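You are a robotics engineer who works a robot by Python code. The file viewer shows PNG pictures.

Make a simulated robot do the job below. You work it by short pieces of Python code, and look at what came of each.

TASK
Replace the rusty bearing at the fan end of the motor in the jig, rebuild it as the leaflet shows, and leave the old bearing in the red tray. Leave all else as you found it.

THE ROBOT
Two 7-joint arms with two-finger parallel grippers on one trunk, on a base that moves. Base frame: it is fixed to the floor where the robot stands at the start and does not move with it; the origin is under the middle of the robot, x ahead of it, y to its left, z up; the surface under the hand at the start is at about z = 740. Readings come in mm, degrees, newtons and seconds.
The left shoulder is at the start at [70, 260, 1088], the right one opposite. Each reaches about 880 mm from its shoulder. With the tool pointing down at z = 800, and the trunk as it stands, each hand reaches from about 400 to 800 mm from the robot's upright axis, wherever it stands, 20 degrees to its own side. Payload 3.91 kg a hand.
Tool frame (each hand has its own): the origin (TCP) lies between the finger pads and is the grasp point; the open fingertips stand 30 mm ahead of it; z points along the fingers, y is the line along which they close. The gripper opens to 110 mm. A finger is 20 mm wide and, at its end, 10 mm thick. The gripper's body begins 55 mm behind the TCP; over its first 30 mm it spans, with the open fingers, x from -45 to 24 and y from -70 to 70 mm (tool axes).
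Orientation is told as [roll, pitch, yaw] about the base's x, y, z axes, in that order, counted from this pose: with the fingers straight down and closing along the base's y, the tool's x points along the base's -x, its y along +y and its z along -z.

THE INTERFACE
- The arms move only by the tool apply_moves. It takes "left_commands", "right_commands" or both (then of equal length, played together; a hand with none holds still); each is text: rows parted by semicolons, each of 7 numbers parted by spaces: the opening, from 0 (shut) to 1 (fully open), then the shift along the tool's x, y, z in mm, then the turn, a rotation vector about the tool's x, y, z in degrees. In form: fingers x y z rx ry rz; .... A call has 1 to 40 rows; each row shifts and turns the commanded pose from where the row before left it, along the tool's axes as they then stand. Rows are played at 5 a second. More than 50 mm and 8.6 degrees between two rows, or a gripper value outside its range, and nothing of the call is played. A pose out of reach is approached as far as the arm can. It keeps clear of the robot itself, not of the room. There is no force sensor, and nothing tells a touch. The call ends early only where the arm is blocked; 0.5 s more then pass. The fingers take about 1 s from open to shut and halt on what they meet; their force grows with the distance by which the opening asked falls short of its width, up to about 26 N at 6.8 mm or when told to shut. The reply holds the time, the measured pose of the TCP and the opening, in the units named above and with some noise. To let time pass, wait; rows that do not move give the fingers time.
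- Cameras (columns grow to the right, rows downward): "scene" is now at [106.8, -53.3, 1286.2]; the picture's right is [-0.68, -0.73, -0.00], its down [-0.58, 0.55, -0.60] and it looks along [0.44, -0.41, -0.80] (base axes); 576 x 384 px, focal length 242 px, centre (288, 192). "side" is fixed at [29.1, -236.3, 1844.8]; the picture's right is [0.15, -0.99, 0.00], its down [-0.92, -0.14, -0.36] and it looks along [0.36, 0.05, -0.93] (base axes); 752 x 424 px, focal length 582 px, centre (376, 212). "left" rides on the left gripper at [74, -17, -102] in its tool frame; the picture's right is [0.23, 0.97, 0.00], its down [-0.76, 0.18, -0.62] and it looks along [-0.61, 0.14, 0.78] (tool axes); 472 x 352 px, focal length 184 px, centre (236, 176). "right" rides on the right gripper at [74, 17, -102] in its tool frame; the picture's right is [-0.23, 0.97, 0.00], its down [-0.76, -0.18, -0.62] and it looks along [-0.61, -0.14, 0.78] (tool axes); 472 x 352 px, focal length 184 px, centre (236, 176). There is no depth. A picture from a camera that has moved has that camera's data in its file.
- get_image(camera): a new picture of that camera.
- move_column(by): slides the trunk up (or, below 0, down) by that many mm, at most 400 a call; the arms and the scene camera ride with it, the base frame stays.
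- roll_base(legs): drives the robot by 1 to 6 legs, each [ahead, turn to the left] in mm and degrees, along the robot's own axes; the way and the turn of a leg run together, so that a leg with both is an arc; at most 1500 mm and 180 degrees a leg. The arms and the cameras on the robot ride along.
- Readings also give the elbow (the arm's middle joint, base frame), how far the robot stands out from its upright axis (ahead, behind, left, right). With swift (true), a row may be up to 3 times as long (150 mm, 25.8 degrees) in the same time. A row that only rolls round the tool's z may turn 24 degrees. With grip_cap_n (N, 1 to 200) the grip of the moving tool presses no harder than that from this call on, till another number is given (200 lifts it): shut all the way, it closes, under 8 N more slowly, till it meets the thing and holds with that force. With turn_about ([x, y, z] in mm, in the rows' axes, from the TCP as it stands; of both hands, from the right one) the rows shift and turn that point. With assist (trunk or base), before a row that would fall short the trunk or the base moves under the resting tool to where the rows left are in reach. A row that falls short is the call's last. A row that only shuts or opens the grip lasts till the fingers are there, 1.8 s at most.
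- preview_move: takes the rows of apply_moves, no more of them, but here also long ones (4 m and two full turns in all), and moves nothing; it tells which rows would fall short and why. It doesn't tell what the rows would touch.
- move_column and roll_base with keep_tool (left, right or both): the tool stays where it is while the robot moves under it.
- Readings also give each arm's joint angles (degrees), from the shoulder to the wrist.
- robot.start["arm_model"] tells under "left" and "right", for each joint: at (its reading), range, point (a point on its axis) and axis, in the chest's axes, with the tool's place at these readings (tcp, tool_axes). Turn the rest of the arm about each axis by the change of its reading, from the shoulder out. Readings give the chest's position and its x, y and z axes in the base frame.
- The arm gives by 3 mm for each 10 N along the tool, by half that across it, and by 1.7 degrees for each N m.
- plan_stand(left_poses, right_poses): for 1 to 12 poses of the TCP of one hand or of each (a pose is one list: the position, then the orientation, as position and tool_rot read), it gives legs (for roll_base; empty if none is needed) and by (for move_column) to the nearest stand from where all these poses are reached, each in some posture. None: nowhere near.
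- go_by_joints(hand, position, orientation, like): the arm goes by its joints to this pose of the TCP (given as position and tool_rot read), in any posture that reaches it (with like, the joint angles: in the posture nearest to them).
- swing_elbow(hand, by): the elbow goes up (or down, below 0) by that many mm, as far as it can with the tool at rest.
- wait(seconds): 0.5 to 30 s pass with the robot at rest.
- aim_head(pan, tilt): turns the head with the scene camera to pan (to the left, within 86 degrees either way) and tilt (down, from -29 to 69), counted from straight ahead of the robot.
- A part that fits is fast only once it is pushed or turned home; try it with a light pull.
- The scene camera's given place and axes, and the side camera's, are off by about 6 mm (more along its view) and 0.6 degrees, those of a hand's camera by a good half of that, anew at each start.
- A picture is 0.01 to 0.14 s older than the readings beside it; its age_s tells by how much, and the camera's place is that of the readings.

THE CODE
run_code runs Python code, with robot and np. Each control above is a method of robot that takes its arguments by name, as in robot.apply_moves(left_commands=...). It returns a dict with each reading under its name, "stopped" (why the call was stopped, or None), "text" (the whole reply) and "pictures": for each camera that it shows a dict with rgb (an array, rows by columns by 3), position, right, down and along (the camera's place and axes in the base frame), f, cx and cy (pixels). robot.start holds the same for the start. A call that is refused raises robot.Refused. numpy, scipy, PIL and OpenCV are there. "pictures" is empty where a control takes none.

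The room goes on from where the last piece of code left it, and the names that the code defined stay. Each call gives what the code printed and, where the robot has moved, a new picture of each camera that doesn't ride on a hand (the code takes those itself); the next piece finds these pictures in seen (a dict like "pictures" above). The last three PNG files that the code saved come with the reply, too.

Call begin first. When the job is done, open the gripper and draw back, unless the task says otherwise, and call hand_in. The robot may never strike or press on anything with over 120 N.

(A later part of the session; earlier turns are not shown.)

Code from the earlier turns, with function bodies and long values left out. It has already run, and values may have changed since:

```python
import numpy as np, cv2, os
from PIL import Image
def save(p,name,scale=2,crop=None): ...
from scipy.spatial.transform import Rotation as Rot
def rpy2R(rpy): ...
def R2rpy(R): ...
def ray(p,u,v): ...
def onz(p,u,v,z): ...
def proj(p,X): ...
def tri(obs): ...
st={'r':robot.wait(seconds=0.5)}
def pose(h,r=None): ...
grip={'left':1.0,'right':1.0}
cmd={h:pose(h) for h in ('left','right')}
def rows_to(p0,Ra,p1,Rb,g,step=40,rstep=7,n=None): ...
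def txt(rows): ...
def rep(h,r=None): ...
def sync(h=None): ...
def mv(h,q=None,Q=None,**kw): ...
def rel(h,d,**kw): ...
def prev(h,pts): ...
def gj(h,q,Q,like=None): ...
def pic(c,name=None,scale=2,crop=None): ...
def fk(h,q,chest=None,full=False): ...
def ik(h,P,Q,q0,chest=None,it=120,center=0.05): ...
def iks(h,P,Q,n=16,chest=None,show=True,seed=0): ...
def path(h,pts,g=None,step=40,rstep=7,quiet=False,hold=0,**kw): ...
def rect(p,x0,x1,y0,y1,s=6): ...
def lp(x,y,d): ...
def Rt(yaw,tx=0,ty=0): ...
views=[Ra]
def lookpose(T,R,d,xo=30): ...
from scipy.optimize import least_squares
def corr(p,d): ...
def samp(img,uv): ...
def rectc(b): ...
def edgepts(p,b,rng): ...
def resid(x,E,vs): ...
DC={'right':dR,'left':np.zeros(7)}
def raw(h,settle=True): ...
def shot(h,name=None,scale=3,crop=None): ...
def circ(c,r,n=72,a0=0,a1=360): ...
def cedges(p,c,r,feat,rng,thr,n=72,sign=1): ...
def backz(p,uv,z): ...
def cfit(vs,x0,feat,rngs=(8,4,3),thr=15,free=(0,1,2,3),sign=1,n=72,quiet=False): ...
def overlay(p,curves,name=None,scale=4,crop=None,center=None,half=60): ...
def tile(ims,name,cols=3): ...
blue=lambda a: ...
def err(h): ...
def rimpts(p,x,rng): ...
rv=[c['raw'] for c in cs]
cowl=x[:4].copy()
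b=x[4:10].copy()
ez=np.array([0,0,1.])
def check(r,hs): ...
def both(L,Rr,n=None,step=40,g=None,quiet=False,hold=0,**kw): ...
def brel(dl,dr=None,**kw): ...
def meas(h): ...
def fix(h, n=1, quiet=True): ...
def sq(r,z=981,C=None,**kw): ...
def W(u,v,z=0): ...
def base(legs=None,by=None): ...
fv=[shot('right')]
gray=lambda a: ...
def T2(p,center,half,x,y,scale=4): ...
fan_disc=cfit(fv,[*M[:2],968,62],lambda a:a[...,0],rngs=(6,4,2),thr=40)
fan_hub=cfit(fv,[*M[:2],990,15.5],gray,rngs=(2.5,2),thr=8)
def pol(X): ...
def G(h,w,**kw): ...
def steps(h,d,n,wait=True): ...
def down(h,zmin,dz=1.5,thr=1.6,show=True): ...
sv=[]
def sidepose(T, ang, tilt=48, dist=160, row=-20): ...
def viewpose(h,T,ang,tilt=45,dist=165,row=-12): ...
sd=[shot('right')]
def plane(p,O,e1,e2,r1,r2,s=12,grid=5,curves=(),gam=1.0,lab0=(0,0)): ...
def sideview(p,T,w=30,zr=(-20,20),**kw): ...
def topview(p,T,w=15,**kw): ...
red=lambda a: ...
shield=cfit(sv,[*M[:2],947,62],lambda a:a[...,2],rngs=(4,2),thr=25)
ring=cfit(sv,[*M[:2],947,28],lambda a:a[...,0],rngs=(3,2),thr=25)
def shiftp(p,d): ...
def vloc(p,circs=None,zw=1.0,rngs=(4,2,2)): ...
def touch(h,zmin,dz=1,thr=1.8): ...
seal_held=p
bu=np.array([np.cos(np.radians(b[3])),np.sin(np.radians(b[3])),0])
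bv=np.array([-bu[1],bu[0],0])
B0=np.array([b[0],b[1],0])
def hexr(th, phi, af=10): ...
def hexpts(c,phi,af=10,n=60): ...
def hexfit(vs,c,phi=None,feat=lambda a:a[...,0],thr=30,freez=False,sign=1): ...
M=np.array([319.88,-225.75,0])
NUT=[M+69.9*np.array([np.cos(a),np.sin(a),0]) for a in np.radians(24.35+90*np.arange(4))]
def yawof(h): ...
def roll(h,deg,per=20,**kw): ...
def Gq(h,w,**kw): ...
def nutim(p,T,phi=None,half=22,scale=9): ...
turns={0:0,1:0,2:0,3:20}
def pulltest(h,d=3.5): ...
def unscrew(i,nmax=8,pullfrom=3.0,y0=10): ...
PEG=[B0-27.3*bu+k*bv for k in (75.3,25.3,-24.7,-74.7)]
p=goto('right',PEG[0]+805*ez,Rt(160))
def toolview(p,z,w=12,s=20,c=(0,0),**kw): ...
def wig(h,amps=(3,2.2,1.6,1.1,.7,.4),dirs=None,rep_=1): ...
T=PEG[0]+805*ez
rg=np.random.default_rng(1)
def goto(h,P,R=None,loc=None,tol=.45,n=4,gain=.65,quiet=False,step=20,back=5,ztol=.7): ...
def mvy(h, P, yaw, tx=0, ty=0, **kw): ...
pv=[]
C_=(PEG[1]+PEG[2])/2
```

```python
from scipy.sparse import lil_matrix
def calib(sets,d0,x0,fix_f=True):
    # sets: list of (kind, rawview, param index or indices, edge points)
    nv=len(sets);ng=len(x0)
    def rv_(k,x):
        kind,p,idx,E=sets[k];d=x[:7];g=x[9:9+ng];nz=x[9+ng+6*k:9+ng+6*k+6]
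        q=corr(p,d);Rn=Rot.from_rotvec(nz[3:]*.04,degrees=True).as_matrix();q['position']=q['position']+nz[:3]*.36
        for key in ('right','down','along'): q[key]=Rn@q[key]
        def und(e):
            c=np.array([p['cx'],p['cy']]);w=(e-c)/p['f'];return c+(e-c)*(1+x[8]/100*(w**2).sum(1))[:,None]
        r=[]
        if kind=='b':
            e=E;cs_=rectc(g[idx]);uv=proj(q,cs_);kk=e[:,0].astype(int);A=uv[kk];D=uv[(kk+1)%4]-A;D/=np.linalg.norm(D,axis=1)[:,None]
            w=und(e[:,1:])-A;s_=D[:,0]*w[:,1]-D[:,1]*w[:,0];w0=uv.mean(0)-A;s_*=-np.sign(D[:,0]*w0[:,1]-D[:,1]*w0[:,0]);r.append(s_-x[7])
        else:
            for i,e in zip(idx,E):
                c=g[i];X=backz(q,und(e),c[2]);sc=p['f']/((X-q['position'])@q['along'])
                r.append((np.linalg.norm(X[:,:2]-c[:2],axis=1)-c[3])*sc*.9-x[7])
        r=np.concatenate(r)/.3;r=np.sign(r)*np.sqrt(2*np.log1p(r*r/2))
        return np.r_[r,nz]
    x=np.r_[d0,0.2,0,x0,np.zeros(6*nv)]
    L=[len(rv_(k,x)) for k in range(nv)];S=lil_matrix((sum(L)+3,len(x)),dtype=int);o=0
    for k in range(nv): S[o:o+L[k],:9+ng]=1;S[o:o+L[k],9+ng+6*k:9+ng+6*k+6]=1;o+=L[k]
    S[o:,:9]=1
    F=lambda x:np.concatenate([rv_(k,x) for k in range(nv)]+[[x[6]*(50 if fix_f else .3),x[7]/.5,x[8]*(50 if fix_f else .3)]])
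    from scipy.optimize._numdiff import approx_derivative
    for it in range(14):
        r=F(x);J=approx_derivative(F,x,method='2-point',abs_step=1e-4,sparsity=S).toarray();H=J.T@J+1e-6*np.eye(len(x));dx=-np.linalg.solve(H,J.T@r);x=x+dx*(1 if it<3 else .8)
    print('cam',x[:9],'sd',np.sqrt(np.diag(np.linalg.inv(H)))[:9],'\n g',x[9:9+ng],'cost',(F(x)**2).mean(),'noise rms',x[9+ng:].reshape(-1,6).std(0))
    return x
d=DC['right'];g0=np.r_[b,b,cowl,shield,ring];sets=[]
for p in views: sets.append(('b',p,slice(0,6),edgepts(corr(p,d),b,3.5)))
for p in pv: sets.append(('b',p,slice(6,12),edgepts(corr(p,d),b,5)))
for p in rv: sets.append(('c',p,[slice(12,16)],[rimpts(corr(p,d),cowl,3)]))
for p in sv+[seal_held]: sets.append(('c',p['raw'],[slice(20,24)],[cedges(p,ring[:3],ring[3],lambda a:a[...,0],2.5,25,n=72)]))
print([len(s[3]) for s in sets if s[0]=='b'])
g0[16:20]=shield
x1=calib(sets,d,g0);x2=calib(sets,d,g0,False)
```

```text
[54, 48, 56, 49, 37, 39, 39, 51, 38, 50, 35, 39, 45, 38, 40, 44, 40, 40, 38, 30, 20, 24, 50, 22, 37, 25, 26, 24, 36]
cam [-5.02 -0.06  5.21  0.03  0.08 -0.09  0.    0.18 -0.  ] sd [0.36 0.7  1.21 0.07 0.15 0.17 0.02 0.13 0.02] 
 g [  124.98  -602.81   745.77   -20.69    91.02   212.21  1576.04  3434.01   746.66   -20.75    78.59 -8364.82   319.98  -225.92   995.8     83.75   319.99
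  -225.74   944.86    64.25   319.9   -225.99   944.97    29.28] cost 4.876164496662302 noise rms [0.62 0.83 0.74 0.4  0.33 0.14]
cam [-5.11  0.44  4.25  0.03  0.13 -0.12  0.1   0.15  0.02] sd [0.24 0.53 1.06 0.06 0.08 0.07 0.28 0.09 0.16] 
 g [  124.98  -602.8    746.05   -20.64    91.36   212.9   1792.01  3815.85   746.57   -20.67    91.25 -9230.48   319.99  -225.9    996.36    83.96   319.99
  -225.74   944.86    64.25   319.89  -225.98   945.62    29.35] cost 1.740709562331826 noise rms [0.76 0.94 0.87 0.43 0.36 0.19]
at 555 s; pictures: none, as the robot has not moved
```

```python
import inspect
from scipy.optimize._numdiff import approx_derivative
def calib(sets,d0,x0,fix_f=True):
    nv=len(sets);ng=len(x0)
    def rv_(k,x):
        kind,p,idx,E=sets[k];d=x[:7];g=x[9:9+ng];nz=x[9+ng+6*k:9+ng+6*k+6]
        q=corr(p,d);Rn=Rot.from_rotvec(nz[3:]*.04,degrees=True).as_matrix();q['position']=q['position']+nz[:3]*.4
        for key in ('right','down','along'): q[key]=Rn@q[key]
        def und(e):
            c=np.array([p['cx'],p['cy']]);w=(e-c)/p['f'];return c+(e-c)*(1+x[8]/100*(w**2).sum(1))[:,None]
        r=[]
        if kind=='b':
            e=E;cs_=rectc(g[idx]);uv=proj(q,cs_);kk=e[:,0].astype(int);A=uv[kk];D=uv[(kk+1)%4]-A;D/=np.linalg.norm(D,axis=1)[:,None]
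            w=und(e[:,1:])-A;s_=D[:,0]*w[:,1]-D[:,1]*w[:,0];w0=uv.mean(0)-A;s_*=-np.sign(D[:,0]*w0[:,1]-D[:,1]*w0[:,0]);r.append(s_-x[7])
        else:
            for i,e in zip(idx,E):
                c=g[i];X=backz(q,und(e),c[2]);sc=p['f']/((X-q['position'])@q['along'])
                r.append((np.linalg.norm(X[:,:2]-c[:2],axis=1)-c[3])*sc*.9-x[7])
        return np.r_[np.concatenate(r)/.3,nz]
    x=np.r_[d0,0.2,0,x0,np.zeros(6*nv)]
    L=[len(rv_(k,x)) for k in range(nv)];S=lil_matrix((sum(L)+3,len(x)),dtype=int);o=0;rob=np.zeros(sum(L)+3,bool)
    for k in range(nv): S[o:o+L[k],:9+ng]=1;S[o:o+L[k],9+ng+6*k:9+ng+6*k+6]=1;rob[o:o+L[k]-6]=1;o+=L[k]
    S[o:,:9]=1
    F=lambda x:np.concatenate([rv_(k,x) for k in range(nv)]+[[x[6]*(50 if fix_f else .3),x[7]/.5,x[8]*(50 if fix_f else .3)]])
    for it in range(8):
        r=F(x);w=np.where(rob,1/(1+(r/(4 if it<2 else 1.5))**2),1);J=approx_derivative(F,x,method='2-point',abs_step=1e-4,sparsity=S).toarray();H=J.T@(J*w[:,None])+1e-3*np.eye(len(x));x=x-np.linalg.solve(H,J.T@(w*r))
    print('cam',x[:9],'sd',np.sqrt(np.diag(np.linalg.inv(H)))[:9],'\n g',x[9:9+ng],'cost',np.median(abs(F(x)[rob]))*.3,'noise rms',x[9+ng:].reshape(-1,6).std(0))
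    return x
sets=[(k,p,[6,7,2,9,4,5] if (k=='b' and i==slice(6,12)) else i,E) for k,p,i,E in sets]
x1=calib(sets,d,g0);x2=calib(sets,d,g0,False)
```

```text
cam [-4.87 -0.21  5.11 -0.06  0.07 -0.14  0.    0.28  0.  ] sd [0.26 0.41 0.61 0.05 0.13 0.15 0.02 0.1  0.02] 
 g [ 124.95 -602.74  746.07  -20.66   90.74  211.8   125.29 -601.9   746.47  -20.67   91.06  212.17  319.96 -225.92  996.32   83.45  319.99 -225.74  944.86
   64.25  319.89 -225.98  945.33   29.12] cost 0.0491247421018542 noise rms [0.72 0.94 0.86 0.41 0.31 0.23]
cam [-4.87 -0.2   5.03 -0.06  0.07 -0.14  0.06  0.26  0.01] sd [0.26 0.41 0.67 0.06 0.13 0.15 0.23 0.12 0.13] 
 g [ 124.95 -602.74  746.07  -20.66   90.79  211.85  125.29 -601.9   746.47  -20.67   91.06  212.17  319.96 -225.92  996.28   83.5   319.99 -225.74  944.86
   64.25  319.89 -225.98  945.31   29.15] cost 0.04921647726417072 noise rms [0.71 0.94 0.86 0.41 0.31 0.22]
at 555 s; pictures: none, as the robot has not moved
```

```python
DC['right']=x1[:7].copy();b=x1[9:][[6,7,2,9,4,5]].copy();b[4:]-=0.0
def recal(p):
    q=p.get('raw',p);c=corr(q,DC[q.get('h','right')]);c['raw']=q
    if 'yaw' in p: c['yaw']=p['yaw']
    return c
def bloc(p,zw=1.):
    d=np.zeros(3)
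    for rng in (4,3):
        e=edgepts(shiftp(p,d),b,rng)
        if len(e)==0: return d,[0],9
        def f(d):
            uv=proj(shiftp(p,d),rectc(b));kk=e[:,0].astype(int);A=uv[kk];D=uv[(kk+1)%4]-A;D/=np.linalg.norm(D,axis=1)[:,None]
            w=e[:,1:]-A;s_=D[:,0]*w[:,1]-D[:,1]*w[:,0];w0=uv.mean(0)-A;s_*=-np.sign(D[:,0]*w0[:,1]-D[:,1]*w0[:,0]);return np.r_[s_-.28,d*[.3,.3,.6]]
        s=least_squares(f,d,loss='cauchy',f_scale=.4);d=s.x
    return d,[len(e)+8],np.median(abs(s.fun))
pvc=[recal(p) for p in pv];pvc=[shiftp(p,bloc(p)[0]) for p in pvc]
bu=np.array([np.cos(np.radians(b[3])),np.sin(np.radians(b[3])),0]);bv=np.array([-bu[1],bu[0],0]);B0=np.array([b[0],b[1],0])
for X in PEG:
    X=X+753*ez
    for it in range(3):
        obs=[]
        for p in pvc:
            uv=proj(p,X)
            if not(6<uv[0]<466 and 6<uv[1]<170) or (uv[1]>128 and 190<uv[0]<290):continue
            i,j=int(uv[1]),int(uv[0]);w=p['rgb'][i-4:i+5,j-4:j+5,2].astype(float);w=np.clip(w-(0.35*w.max()+0.65*np.median(w)),0,None)
            yy,xx=np.mgrid[i-4:i+5,j-4:j+5]+.5
            obs.append((p,(w*xx).sum()/w.sum(),(w*yy).sum()/w.sum()))
        X,res=tri(obs)
    print(np.array([bu,bv,ez])@(X-B0),np.abs(res).mean(),len(obs))
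sv=[recal(p) for p in sv];fv=[recal(p) for p in fv];sd=[recal(p) for p in sd]
shield=cfit(sv,shield,lambda a:a[...,2],rngs=(3,2),thr=25);ring=cfit(sv,ring,lambda a:a[...,0],rngs=(3,2),thr=25)
fan_disc=cfit(fv,fan_disc,lambda a:a[...,0],rngs=(3,2),thr=40);fan_hub=cfit(fv,fan_hub,gray,rngs=(2.5,2),thr=8)
CIRC=[(shield,lambda a:a[...,2],25),(ring,lambda a:a[...,0],25)]
svc=[shiftp(p,vloc(p)[0]) for p in sv];o=[]
for n in NUT:
    n0=n+950.5*ez;vs=sorted(svc,key=lambda p:np.linalg.norm(p['position']-n0))[:3];o.append(hexfit(vs,n0,freez=True)[0]);print(o[-1])
print(np.mean(o,0))
tile([toolview(recal(pv[i]),26.3,grid=2) for i in (2,11,12)]+[sideview(sd[0],M+965*ez,30,(-22,25),s=10,gam=.7)],'b.png',4)
```

```text
[-27.37  76.26 752.56] 0.08333333333333333 9
[-27.51  25.69 752.64] 0.23461538461538461 13
[-27.57 -25.11 752.65] 0.1571428571428571 14
[-27.54 -75.65 752.75] 0.12222222222222223 9
fit [ 319.96 -225.77  944.11   64.57] n [57, 63, 63, 57, 62] med res 0.3608793477040564
fit [ 319.83 -225.81  945.18   29.5 ] n [63, 61, 59, 61, 61] med res 0.18193709146423842
fit [ 320.09 -226.29  965.98   63.43] n [61, 57, 66] med res 0.2703810913242144
fit [ 319.85 -226.04  989.38   15.94] n [72, 71, 72] med res 0.34974120134364917
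[ 383.84 -196.74  949.45]
[ 290.85 -161.71  949.64]
[ 255.69 -254.68  948.93]
[ 348.83 -289.79  949.45]
[ 319.8  -225.73  949.37]
at 555 s; pictures: none, as the robot has not moved
```

```python
_tile=tile
def tile(ims,name,cols=3):
    _tile(ims,name,cols);im=Image.open(name);s=min(1,1900/im.width,1500/im.height)
    if s<1: im.resize((int(im.width*s),int(im.height*s)),Image.LANCZOS).save(name)
tile([toolview(recal(pv[i]),26.3,grid=2) for i in (2,11,12)]+[sideview(sd[0],M+965*ez,30,(-22,25),s=10,gam=.7)],'b.png',2)
```

```text
at 555 s; pictures: b.png
```

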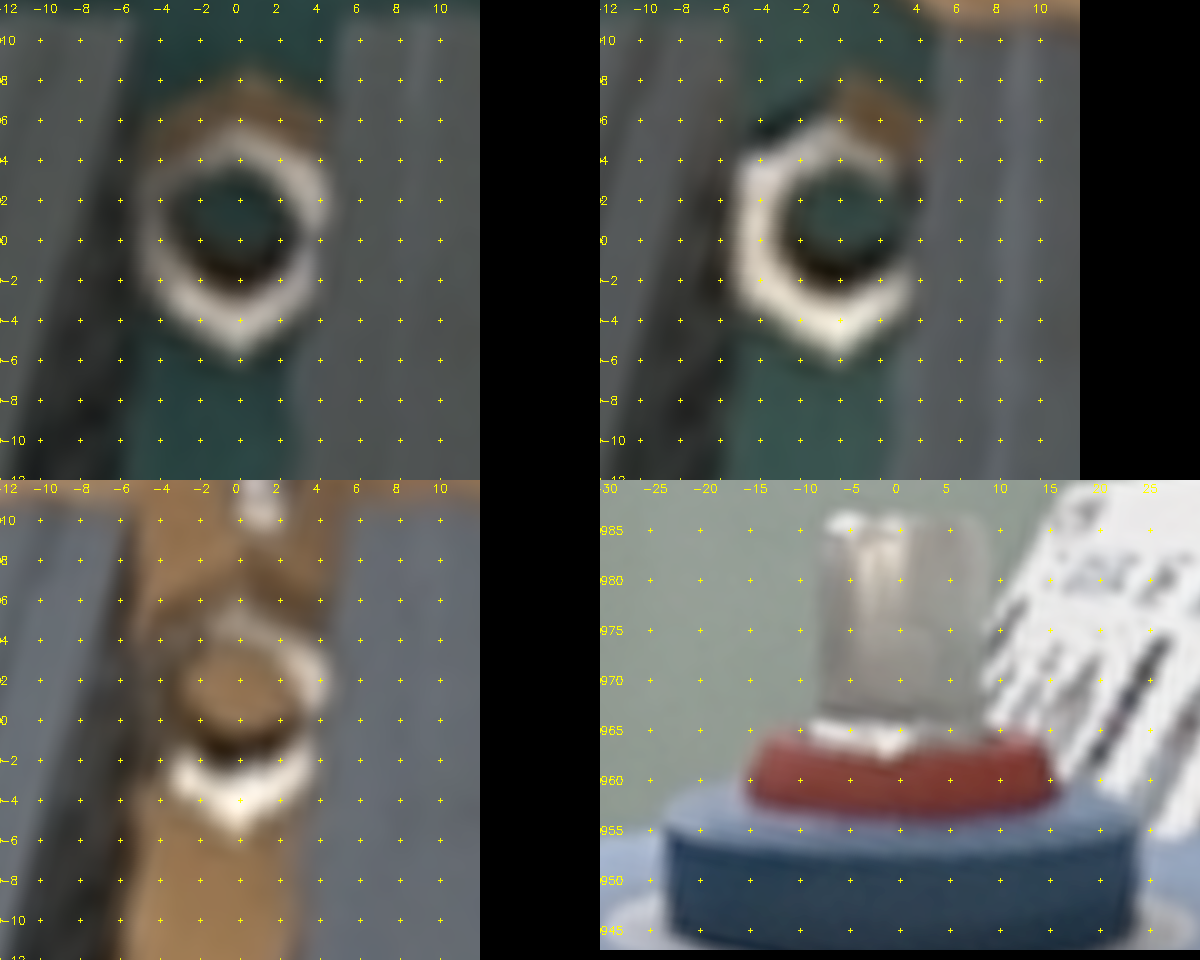

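```python
PEGB=[(-27.4,76.2),(-27.5,25.7),(-27.55,-25.1),(-27.55,-75.65)]
def pegxy(i): return B0+PEGB[i][0]*bu+PEGB[i][1]*bv
NUT=[M+70.1*np.array([np.cos(a),np.sin(a),0]) for a in np.radians(24.38+90*np.arange(4))]
def put_nut(i,off=(0.35,0),yaw=160):
    R=Rt(yaw);T=pegxy(i)-R@np.array([*off,0])
    mvy('right',T+815*ez,yaw,quiet=True)
    p=goto('right',T+789*ez,R,loc=bloc,n=5)
    mv('right',T+783*ez,quiet=True,step=3);p1=shot('right');d=bloc(p1)[0];print('at 783:',p1['P']+d-T)
    touch('right',774.5,dz=1.5,thr=1.6);p2=shot('right');d=bloc(p2)[0];print('end:',p2['P']+d-T)
    tile([toolview(q,26.3,grid=2,s=16) for q in (p,p1,p2)],'a.png')
    return p2
put_nut(0)
```

```text
right at [ 126.23 -520.81  789.  ] err [ 0.32  0.07 -0.22] [ 0.2  -0.18  0.01] it 4
at 783: [  0.04   0.09 783.32]
[(781.5, 782.7), (780.0, 782.8)] [-0.43 -0.49  2.8   0.03 -0.22  0.  ]
end: [ -0.18   0.04 780.97]
at 567 s; pictures: scene, side, a.png
```

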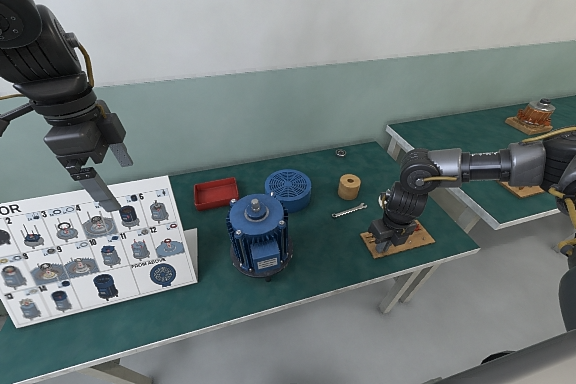

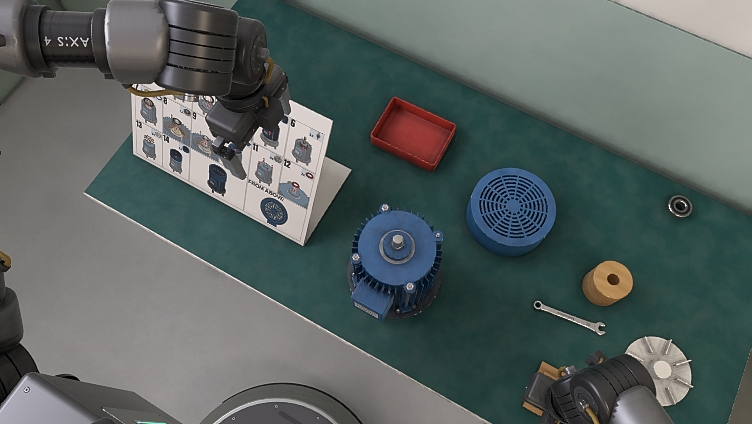

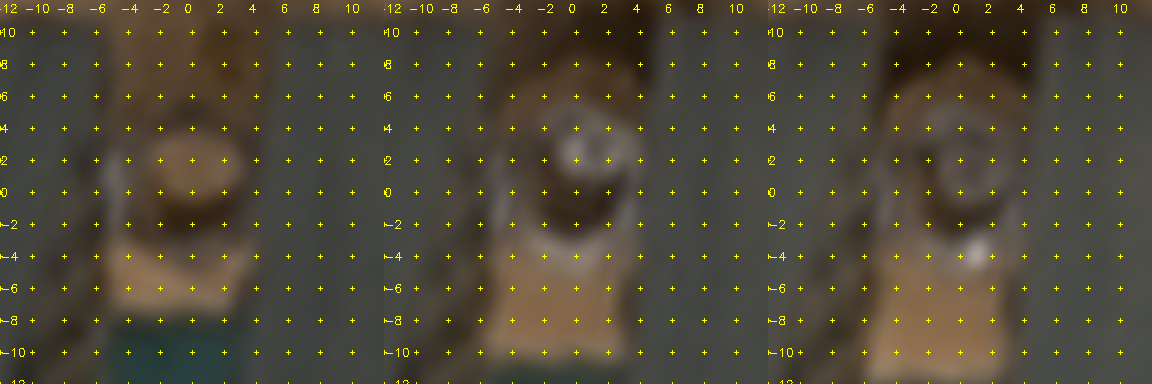

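```python
def touch(h,zmin,dz=1.5,thr=2.0):
    es=[]
    while cmd[h][0][2]>zmin+1e-6:
        rel(h,[0,0,-min(dz,cmd[h][0][2]-zmin)],quiet=True);st['r']=robot.wait(seconds=.5);e=err(h);es.append((round(float(cmd[h][0][2]),1),round(float(pose(h)[0][2]),1)))
        if e[2]>thr: break
    print(es,err(h));return pose(h)[0][2]
z=touch('right',774.5)
p2=shot('right');mv('right',[*cmd['right'][0][:2],z-.5],quiet=True);G('right',20);rel('right',[0,0,25],step=8,quiet=True);p=shot('right')
tile([toolview(p2,26.3,grid=2,s=16),topview(p,pegxy(0)+751*ez,12,s=16,grid=2)],'a.png')
```

```text
[(778.5, 778.6), (777.0, 778.3), (775.5, 778.3)] [ 1.07  0.11  2.8   0.12 -0.26  0.  ]
right grip 20 -> 20.4 err [ 1.17 -0.09  0.3   0.25 -0.2   0.  ]
at 573 s; pictures: scene, side, a.png
```

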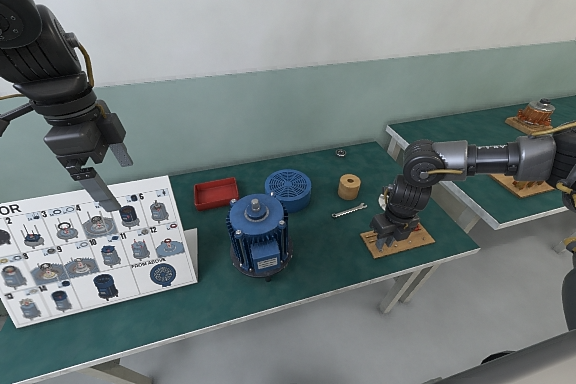

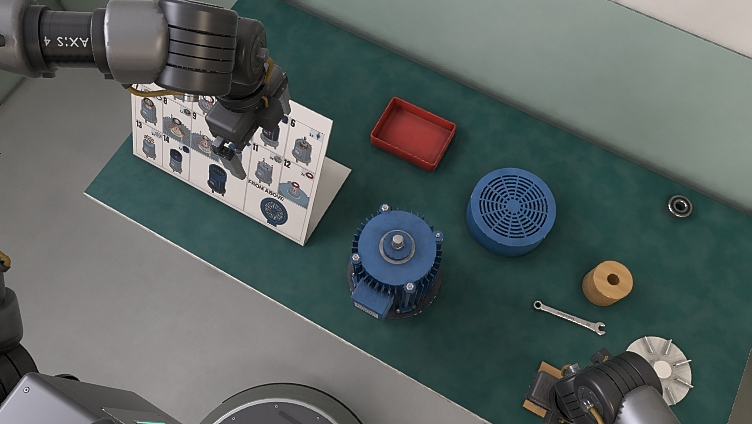

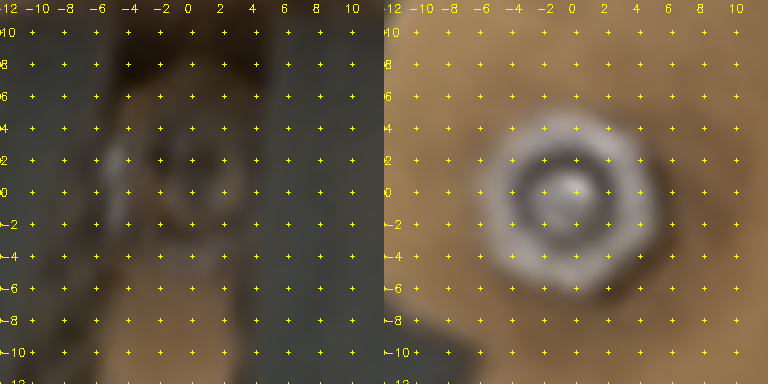

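```python
def to_motor(i,yaw=40,z=1030):
    path('right',[([*cmd['right'][0][:2],900],None),(W(330,-300,1040),None)],quiet=True,g=20/110)
    mvy('right',NUT[i]+z*ez,yaw,quiet=True)
def unscrew(i,first=40,nmax=9,pullfrom=4.0):
    h='right';ims=[]
    for k in range(nmax):
        z=977.4+turns[i]/360;deg=310-round(yawof(h))
        p=goto(h,NUT[i]+z*ez,None,loc=vloc,tol=.9,ztol=.8,n=2,quiet=True,back=4);ims.append(nutim(p,None))
        w=Gq(h,0);roll(h,deg/2);rel(h,[0,0,.8],quiet=True);roll(h,deg/2);turns[i]+=deg;w2=st['r']['right_width']
        dz=None
        if turns[i]/360>pullfrom:
            dz=pulltest(h)
            if dz>1.8:
                dz2=pulltest(h,3);print('turns %.2f'%(turns[i]/360),w,w2,'pull',round(dz,1),round(dz2,1),'FREE?',st['r']['right_width']);break
            rel(h,[0,0,-3.5],quiet=True)
        print('turns %.2f'%(turns[i]/360),w,w2,'pull',dz and round(dz,1),err(h)[:3])
        Gq(h,20);roll(h,-300,24)
    ims.append(nutim(shot(h),None));tile(ims,'a.png',4)
to_motor(1)
p=goto('right',NUT[1]+995*ez,Rt(40),loc=vloc);rep('right')
print(robot.preview_move(right_commands=txt([[.2,0,0,17,0,0,30]]+[[.2,0,0,0,0,0,-50]]*6))['text'])
print(hexfit([p],NUT[1]+950.5*ez))
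nut_ref={1:p}
tile([topview(p,NUT[1]+951*ez,12,s=16,grid=2)],'a.png')
```

```text
right at [ 290.94 -161.9   995.  ] err [-0.12 -0.29  0.35] [0.13 0.01 0.08] it 4
right pos [ 291.2 -162.9  995.5] rot [ 0.1 -0.1 40.1] w 20.4 j [ 116.   -2. -108.   98.  -67.   23.  129.] el [ 157. -358. 1327.] stop None
every row is in reach
(array([ 290.54, -161.91,  950.5 ]), np.float64(11.817243838306169), np.float64(10.486181593480353), np.float64(0.08327048910619261), 49)
at 587 s; pictures: scene, side, a.png
```

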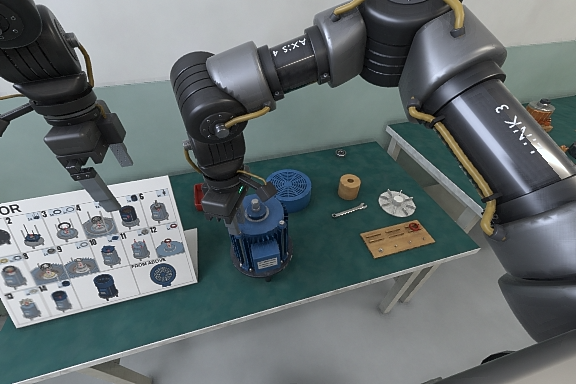

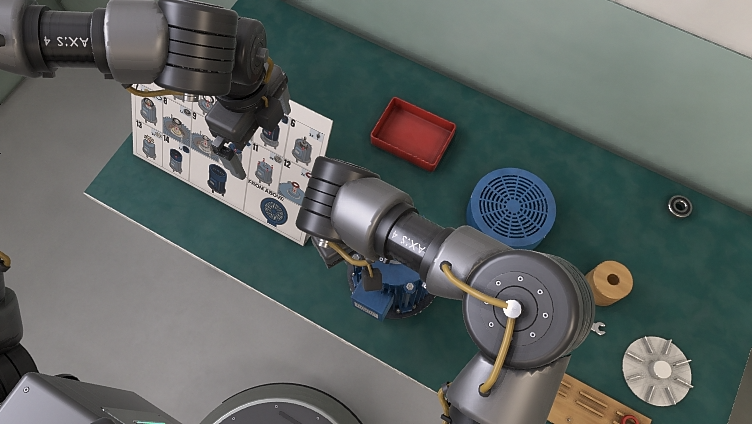

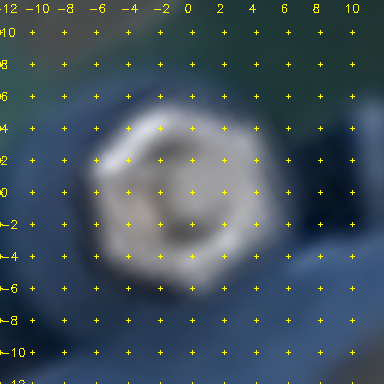

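```python
mv('left',W(380,230,1130),quiet=True)
unscrew(1)
```

```text
turns 0.75 9.2 9.2 pull None [ 0.76 -1.8  -1.2 ]
turns 1.58 9.5 9.5 pull None [ 0.66 -1.4   0.65]
turns 2.42 9.4 0.2 pull None [-0.54 -1.7   2.82]
turns 3.25 10.2 0.0 pull None [-0.94 -0.2   1.78]
turns 4.08 0.2 0.2 pull 1.8 [ 0.96 -0.5   2.05]
turns 4.92 0.0 0.0 pull 2.5 4.1 FREE? 0.0
at 654 s; pictures: scene, side, a.png
```

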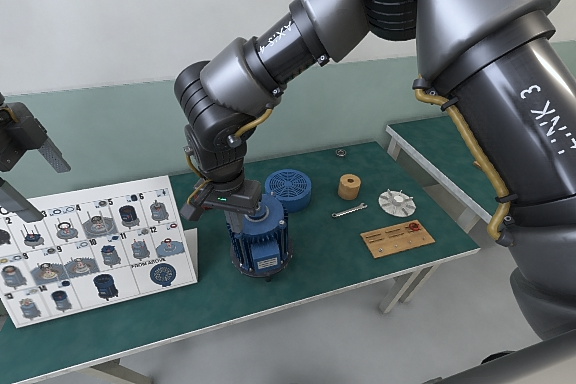

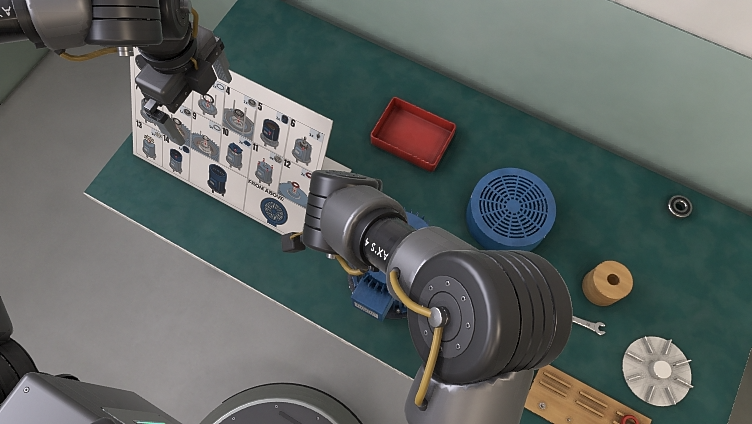

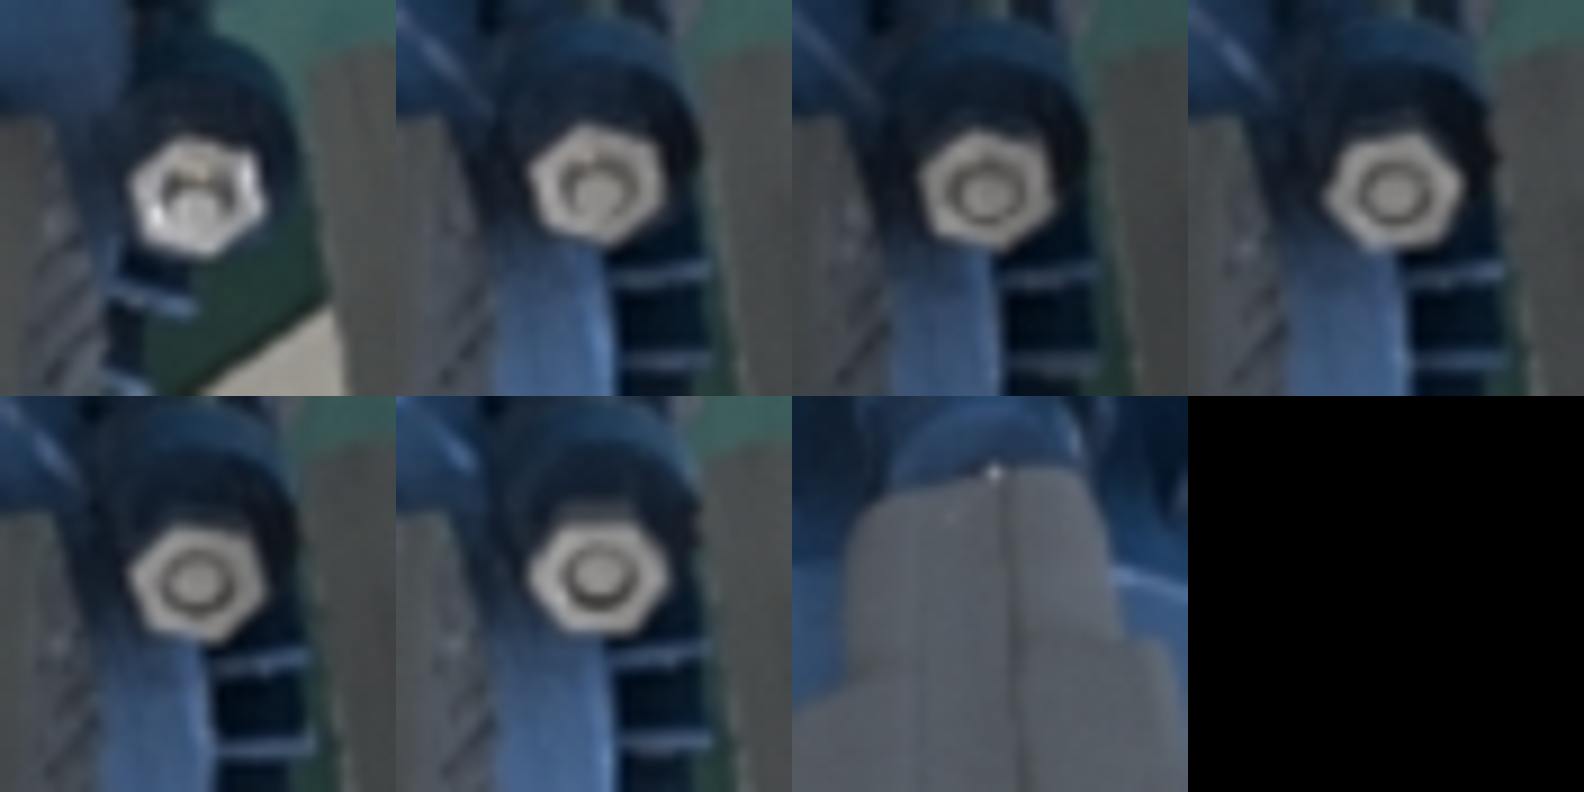

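```python
rel('right',[0,0,3],quiet=True);roll('right',-150)
p=goto('right',NUT[1]+990*ez,Rt(160));print(vloc(p))
mv('right',NUT[1]+987*ez,quiet=True);ztop=touch('right',979,dz=1)
mv('right',NUT[1]+990*ez,quiet=True);Gq('right',20)
p=shot('right');d=vloc(p);print(d,hexfit([p],NUT[1]+(ztop-30)*ez))
mv('right',NUT[1]+980*ez,quiet=True);zl=touch('right',972,dz=1)
p2=shot('right');print(vloc(p2))
mv('right',NUT[1]+985*ez,quiet=True)
tile([topview(p,NUT[1]+(ztop-30)*ez,12,s=16,grid=2),nutim(p2,None)],'a.png')
```

```text
right at [ 290.94 -161.9   990.  ] err [-0.36 -0.45 -0.24] [0.08 0.08 0.27] it 4
(array([-0.45,  0.69, -0.11]), [43, 79], np.float64(0.08467255770540305))
[(986.0, 984.2), (985.0, 984.1), (984.0, 983.7), (983.0, 983.7), (982.0, 983.7), (981.0, 983.7)] [-0.54  0.1   2.7   0.09 -0.03  0.2 ]
(array([-0.29,  0.16, -0.12]), [43, 74], np.float64(0.08515857471998167)) (array([ 291.13, -161.87,  953.7 ]), np.float64(9.81040931299513), np.float64(10.472160855911989), np.float64(0.11864741829334502), 44)
[(979.0, 977.3), (978.0, 977.3), (977.0, 976.5), (976.0, 976.9), (975.0, 975.2), (974.0, 975.2), (973.0, 975.2)] [ 1.06  0.    2.2   0.13  0.06 -0.2 ]
(array([-0.51,  1.19, -0.75]), [41, 76], np.float64(0.06225427649999915))
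at 679 s; pictures: scene, side, a.png
```

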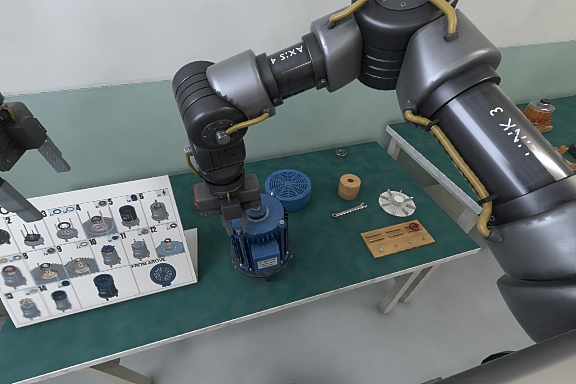

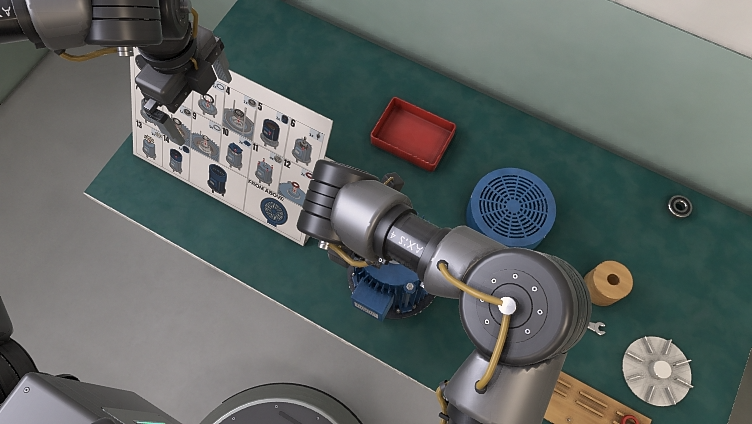

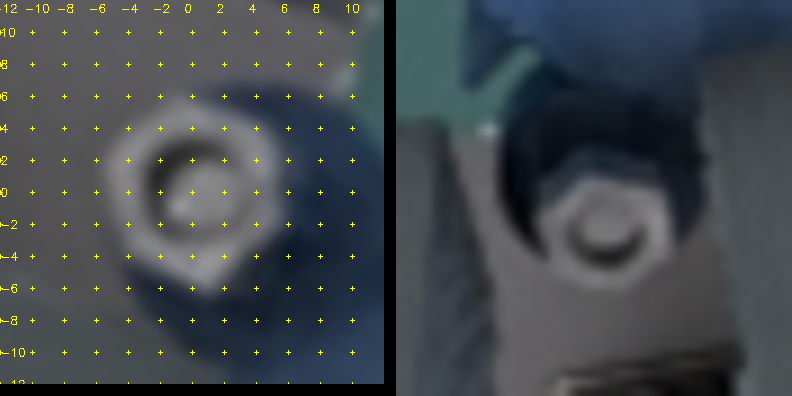

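```python
def vxy(p):
    d,n,r=vloc(p,zw=4.);return d,n,r
def unscrew(i,nmax=9,pullfrom=4.0):
    h='right';ims=[]
    for k in range(nmax):
        t=turns[i]/360;z=976.0+max(0,t-1.0);deg=310-round(yawof(h))
        p=goto(h,NUT[i]+z*ez,None,loc=vxy,tol=.9,ztol=.7,n=2,quiet=True,back=4);ims.append(nutim(p,None));zz=p['P'][2]
        w=Gq(h,0)
        if not 8.3<w<11.3: print('bad width',w);break
        roll(h,deg/2);rel(h,[0,0,.6],quiet=True);roll(h,deg/2);turns[i]+=deg;w2=st['r']['right_width']
        if not 8.3<w2<11.3: print('bad width',w2);break
        dz=None
        if turns[i]/360>pullfrom:
            dz=pulltest(h)
            if dz>1.8:
                dz2=pulltest(h,3);print('turns %.2f'%(turns[i]/360),w,w2,'pull',round(dz,1),round(dz2,1),'FREE?',st['r']['right_width']);break
            rel(h,[0,0,-3.5],quiet=True)
        print('turns %.2f'%(turns[i]/360),'z %.1f'%zz,w,w2,'pull',dz and round(dz,1),err(h)[:3])
        Gq(h,20);roll(h,-300,24)
    ims.append(nutim(shot(h),None));tile(ims,'a.png',4)
roll('right',-120);turns[1]=3.5*360
unscrew(1)
```

```text
turns 4.25 z 978.1 9.1 9.1 pull 0.0 [-0.74 -0.4   1.5 ]
turns 5.08 9.6 9.6 pull 3.2 1.7 FREE? 9.6
at 701 s; pictures: scene, side, a.png
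```

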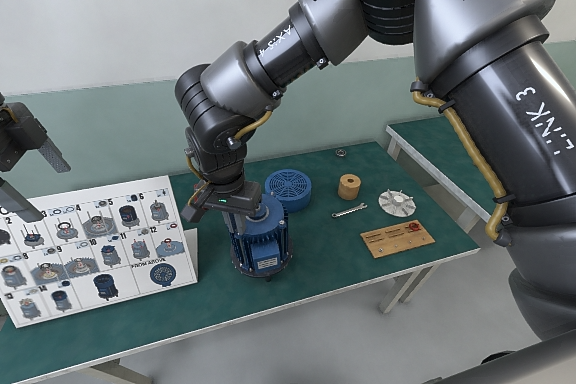

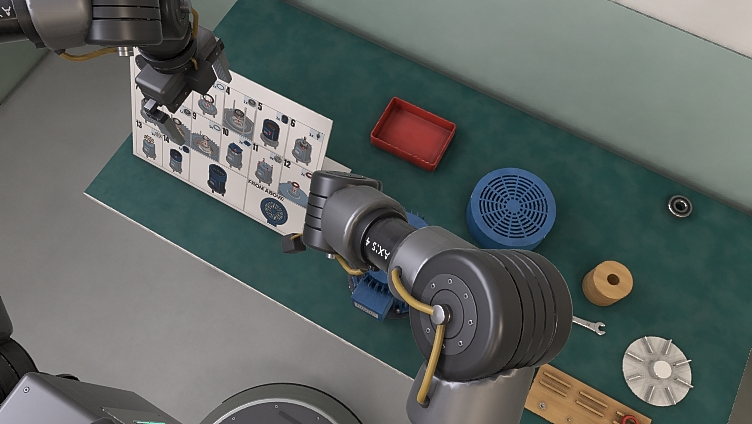

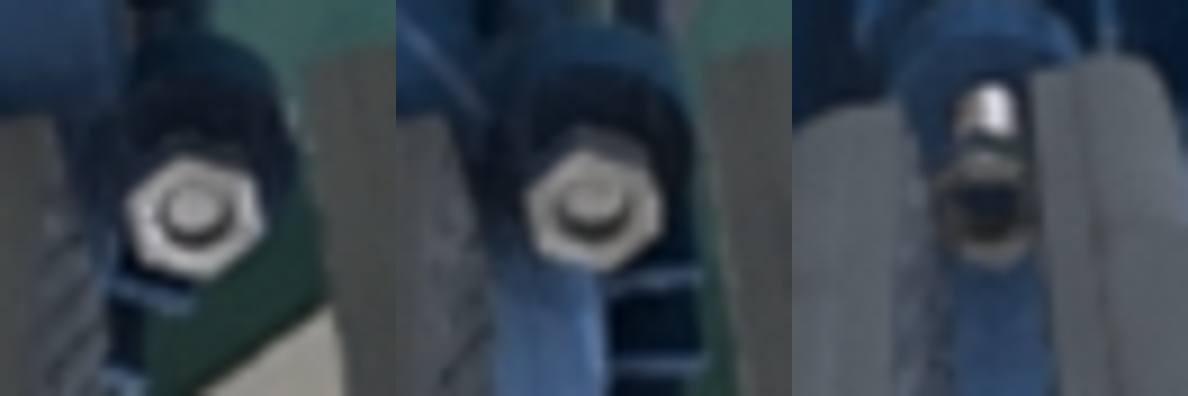

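```python
def carry(i):
    rel('right',[0,0,50],quiet=True);roll('right',-150)
    path('right',[(W(330,-300,1030),None),(pegxy(i)+900*ez,None),(pegxy(i)+830*ez,None)],quiet=True)
    p=shot('right');tile([toolview(p,24.6,grid=2),nutim(p,None)],'a.png');return p
p=carry(1)
```

```text
at 709 s; pictures: scene, side, a.png
```

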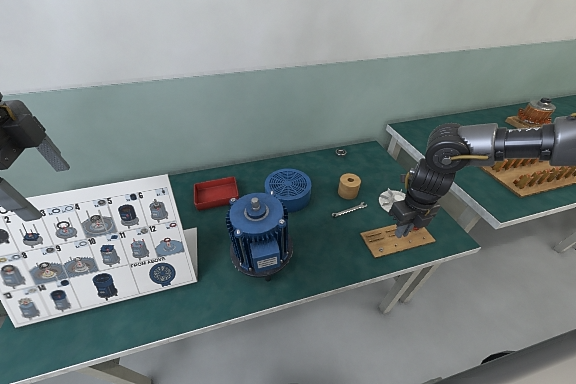

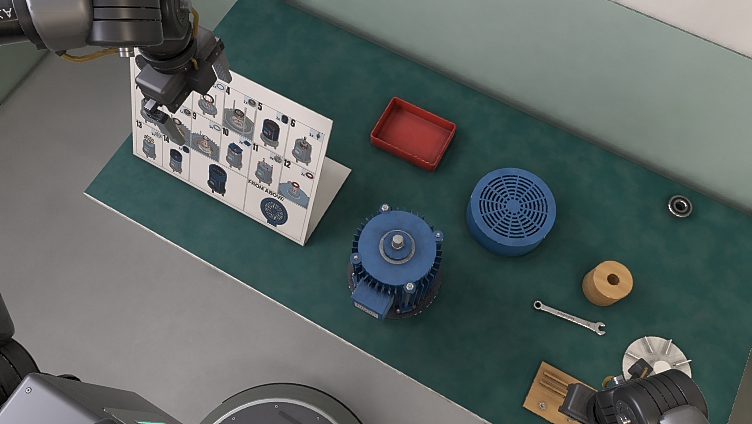

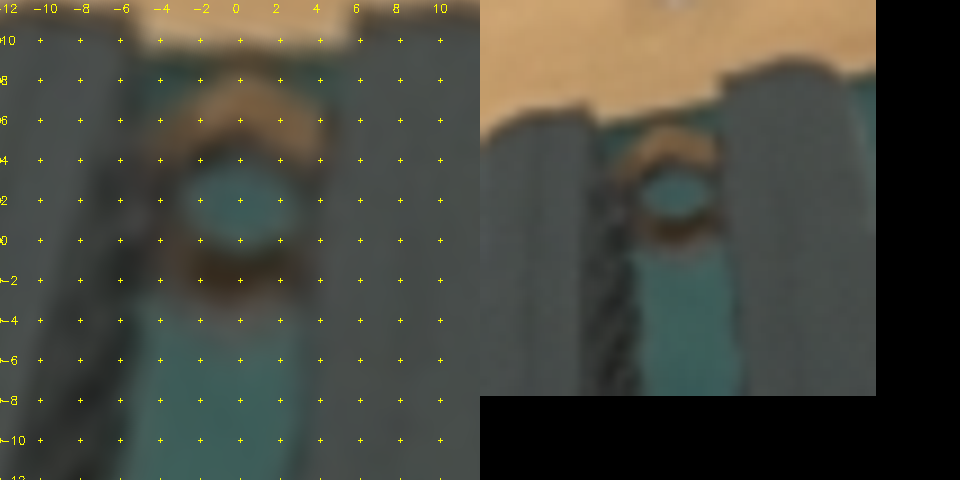

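```python
def put_nut(i,off=(0.3,0),yaw=160):
    R=Rt(yaw);T=pegxy(i)-R@np.array([*off,0])
    mvy('right',T+810*ez,yaw,quiet=True)
    p=goto('right',T+787*ez,R,loc=bloc,n=5)
    mv('right',T+781*ez,quiet=True,step=3)
    z=touch('right',773.5,dz=1.5,thr=2.2);p2=shot('right');d=bloc(p2)[0];print('end:',p2['P']+d-T)
    if z>779.5: print('too high, not released');tile([toolview(p2,24.6,grid=2,s=16)],'b.png');raise RuntimeError('peg')
    mv('right',[*cmd['right'][0][:2],z-.3],quiet=True);G('right',20);rel('right',[0,0,25],step=8,quiet=True);p=shot('right')
    tile([toolview(p2,24.6,grid=2,s=16),topview(p,pegxy(i)+751*ez,12,s=16,grid=2)],'b.png')
put_nut(1)
to_motor(0)
p=goto('right',NUT[0]+990*ez,Rt(40),loc=vxy);rep('right')
print(robot.preview_move(right_commands=txt([[.2,0,0,14,0,0,30]]+[[.2,0,0,0,0,0,-50]]*6))['text'])
print(hexfit([p],NUT[0]+950.2*ez));nut_ref[0]=p
```

```text
right at [ 108.35 -568.04  787.  ] err [-0.05 -0.9  -0.56] [-0.22  0.07  0.17] it 5
[(779.5, 780.1), (778.0, 778.1), (776.5, 775.7), (775.0, 775.2), (773.5, 775.2)] [ 0.75  1.04  1.7  -0.28  0.1   0.1 ]
end: [  0.44  -0.18 775.55]
right grip 20 -> 20.1 err [-0.85 -0.76  2.1  -0.25  0.2   0.  ]
right at [ 383.73 -196.81  990.  ] err [ 0.09 -0.22 -0.4 ] [-0.07  0.13  0.06] it 4
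right pos [ 382.8 -197.3  988.9] rot [ 0.1  0.1 40.1] w 20.2 j [ 114.   -8. -117.   71.  -69.   32.  108.] el [ 174. -319. 1301.] stop None
every row is in reach
(array([ 383.78, -196.87,  950.2 ]), np.float64(10.511957089364083), np.float64(10.619137272297904), np.float64(0.05584428234331895), 49)
at 741 s; pictures: scene, side, b.png
```

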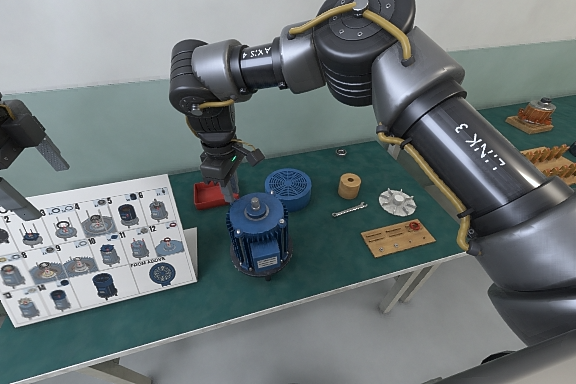

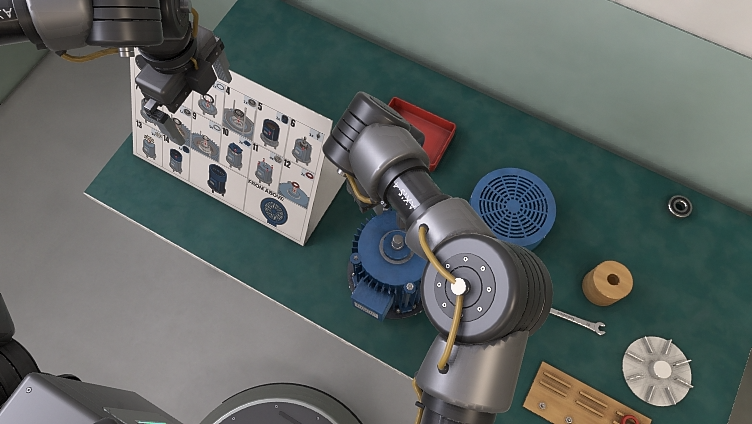

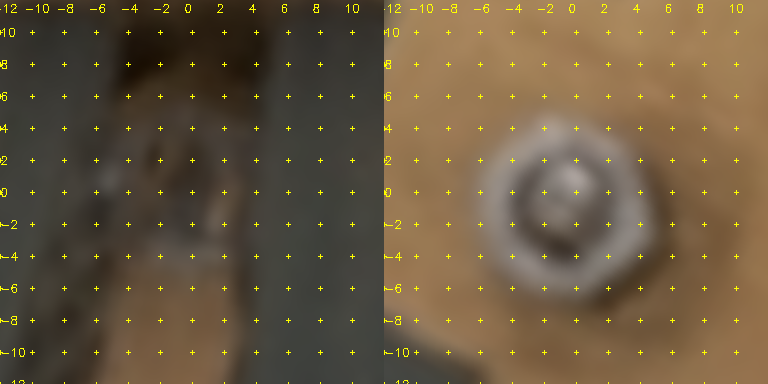

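```python
unscrew(0)
```

```text
turns 0.75 z 976.2 9.4 9.4 pull None [-0.43 -0.39 -0.8 ]
turns 1.58 z 976.3 9.2 9.2 pull None [-0.43 -0.69  0.5 ]
turns 2.42 z 976.8 9.1 9.1 pull None [-0.03 -0.69  0.02]
turns 3.25 z 977.5 9.2 9.2 pull None [-0.43 -0.09 -0.02]
turns 4.08 z 978.0 9.5 9.5 pull 0.0 [ 0.07 -1.39  0.15]
turns 4.92 z 978.9 9.4 9.4 pull 0.0 [-1.13 -1.09  0.32]
turns 5.75 z 979.5 9.1 9.1 pull 1.8 [-0.63 -1.49  1.18]
turns 6.58 9.4 9.4 pull 6.1 2.4 FREE? 9.4
at 828 s; pictures: scene, side, a.png
```

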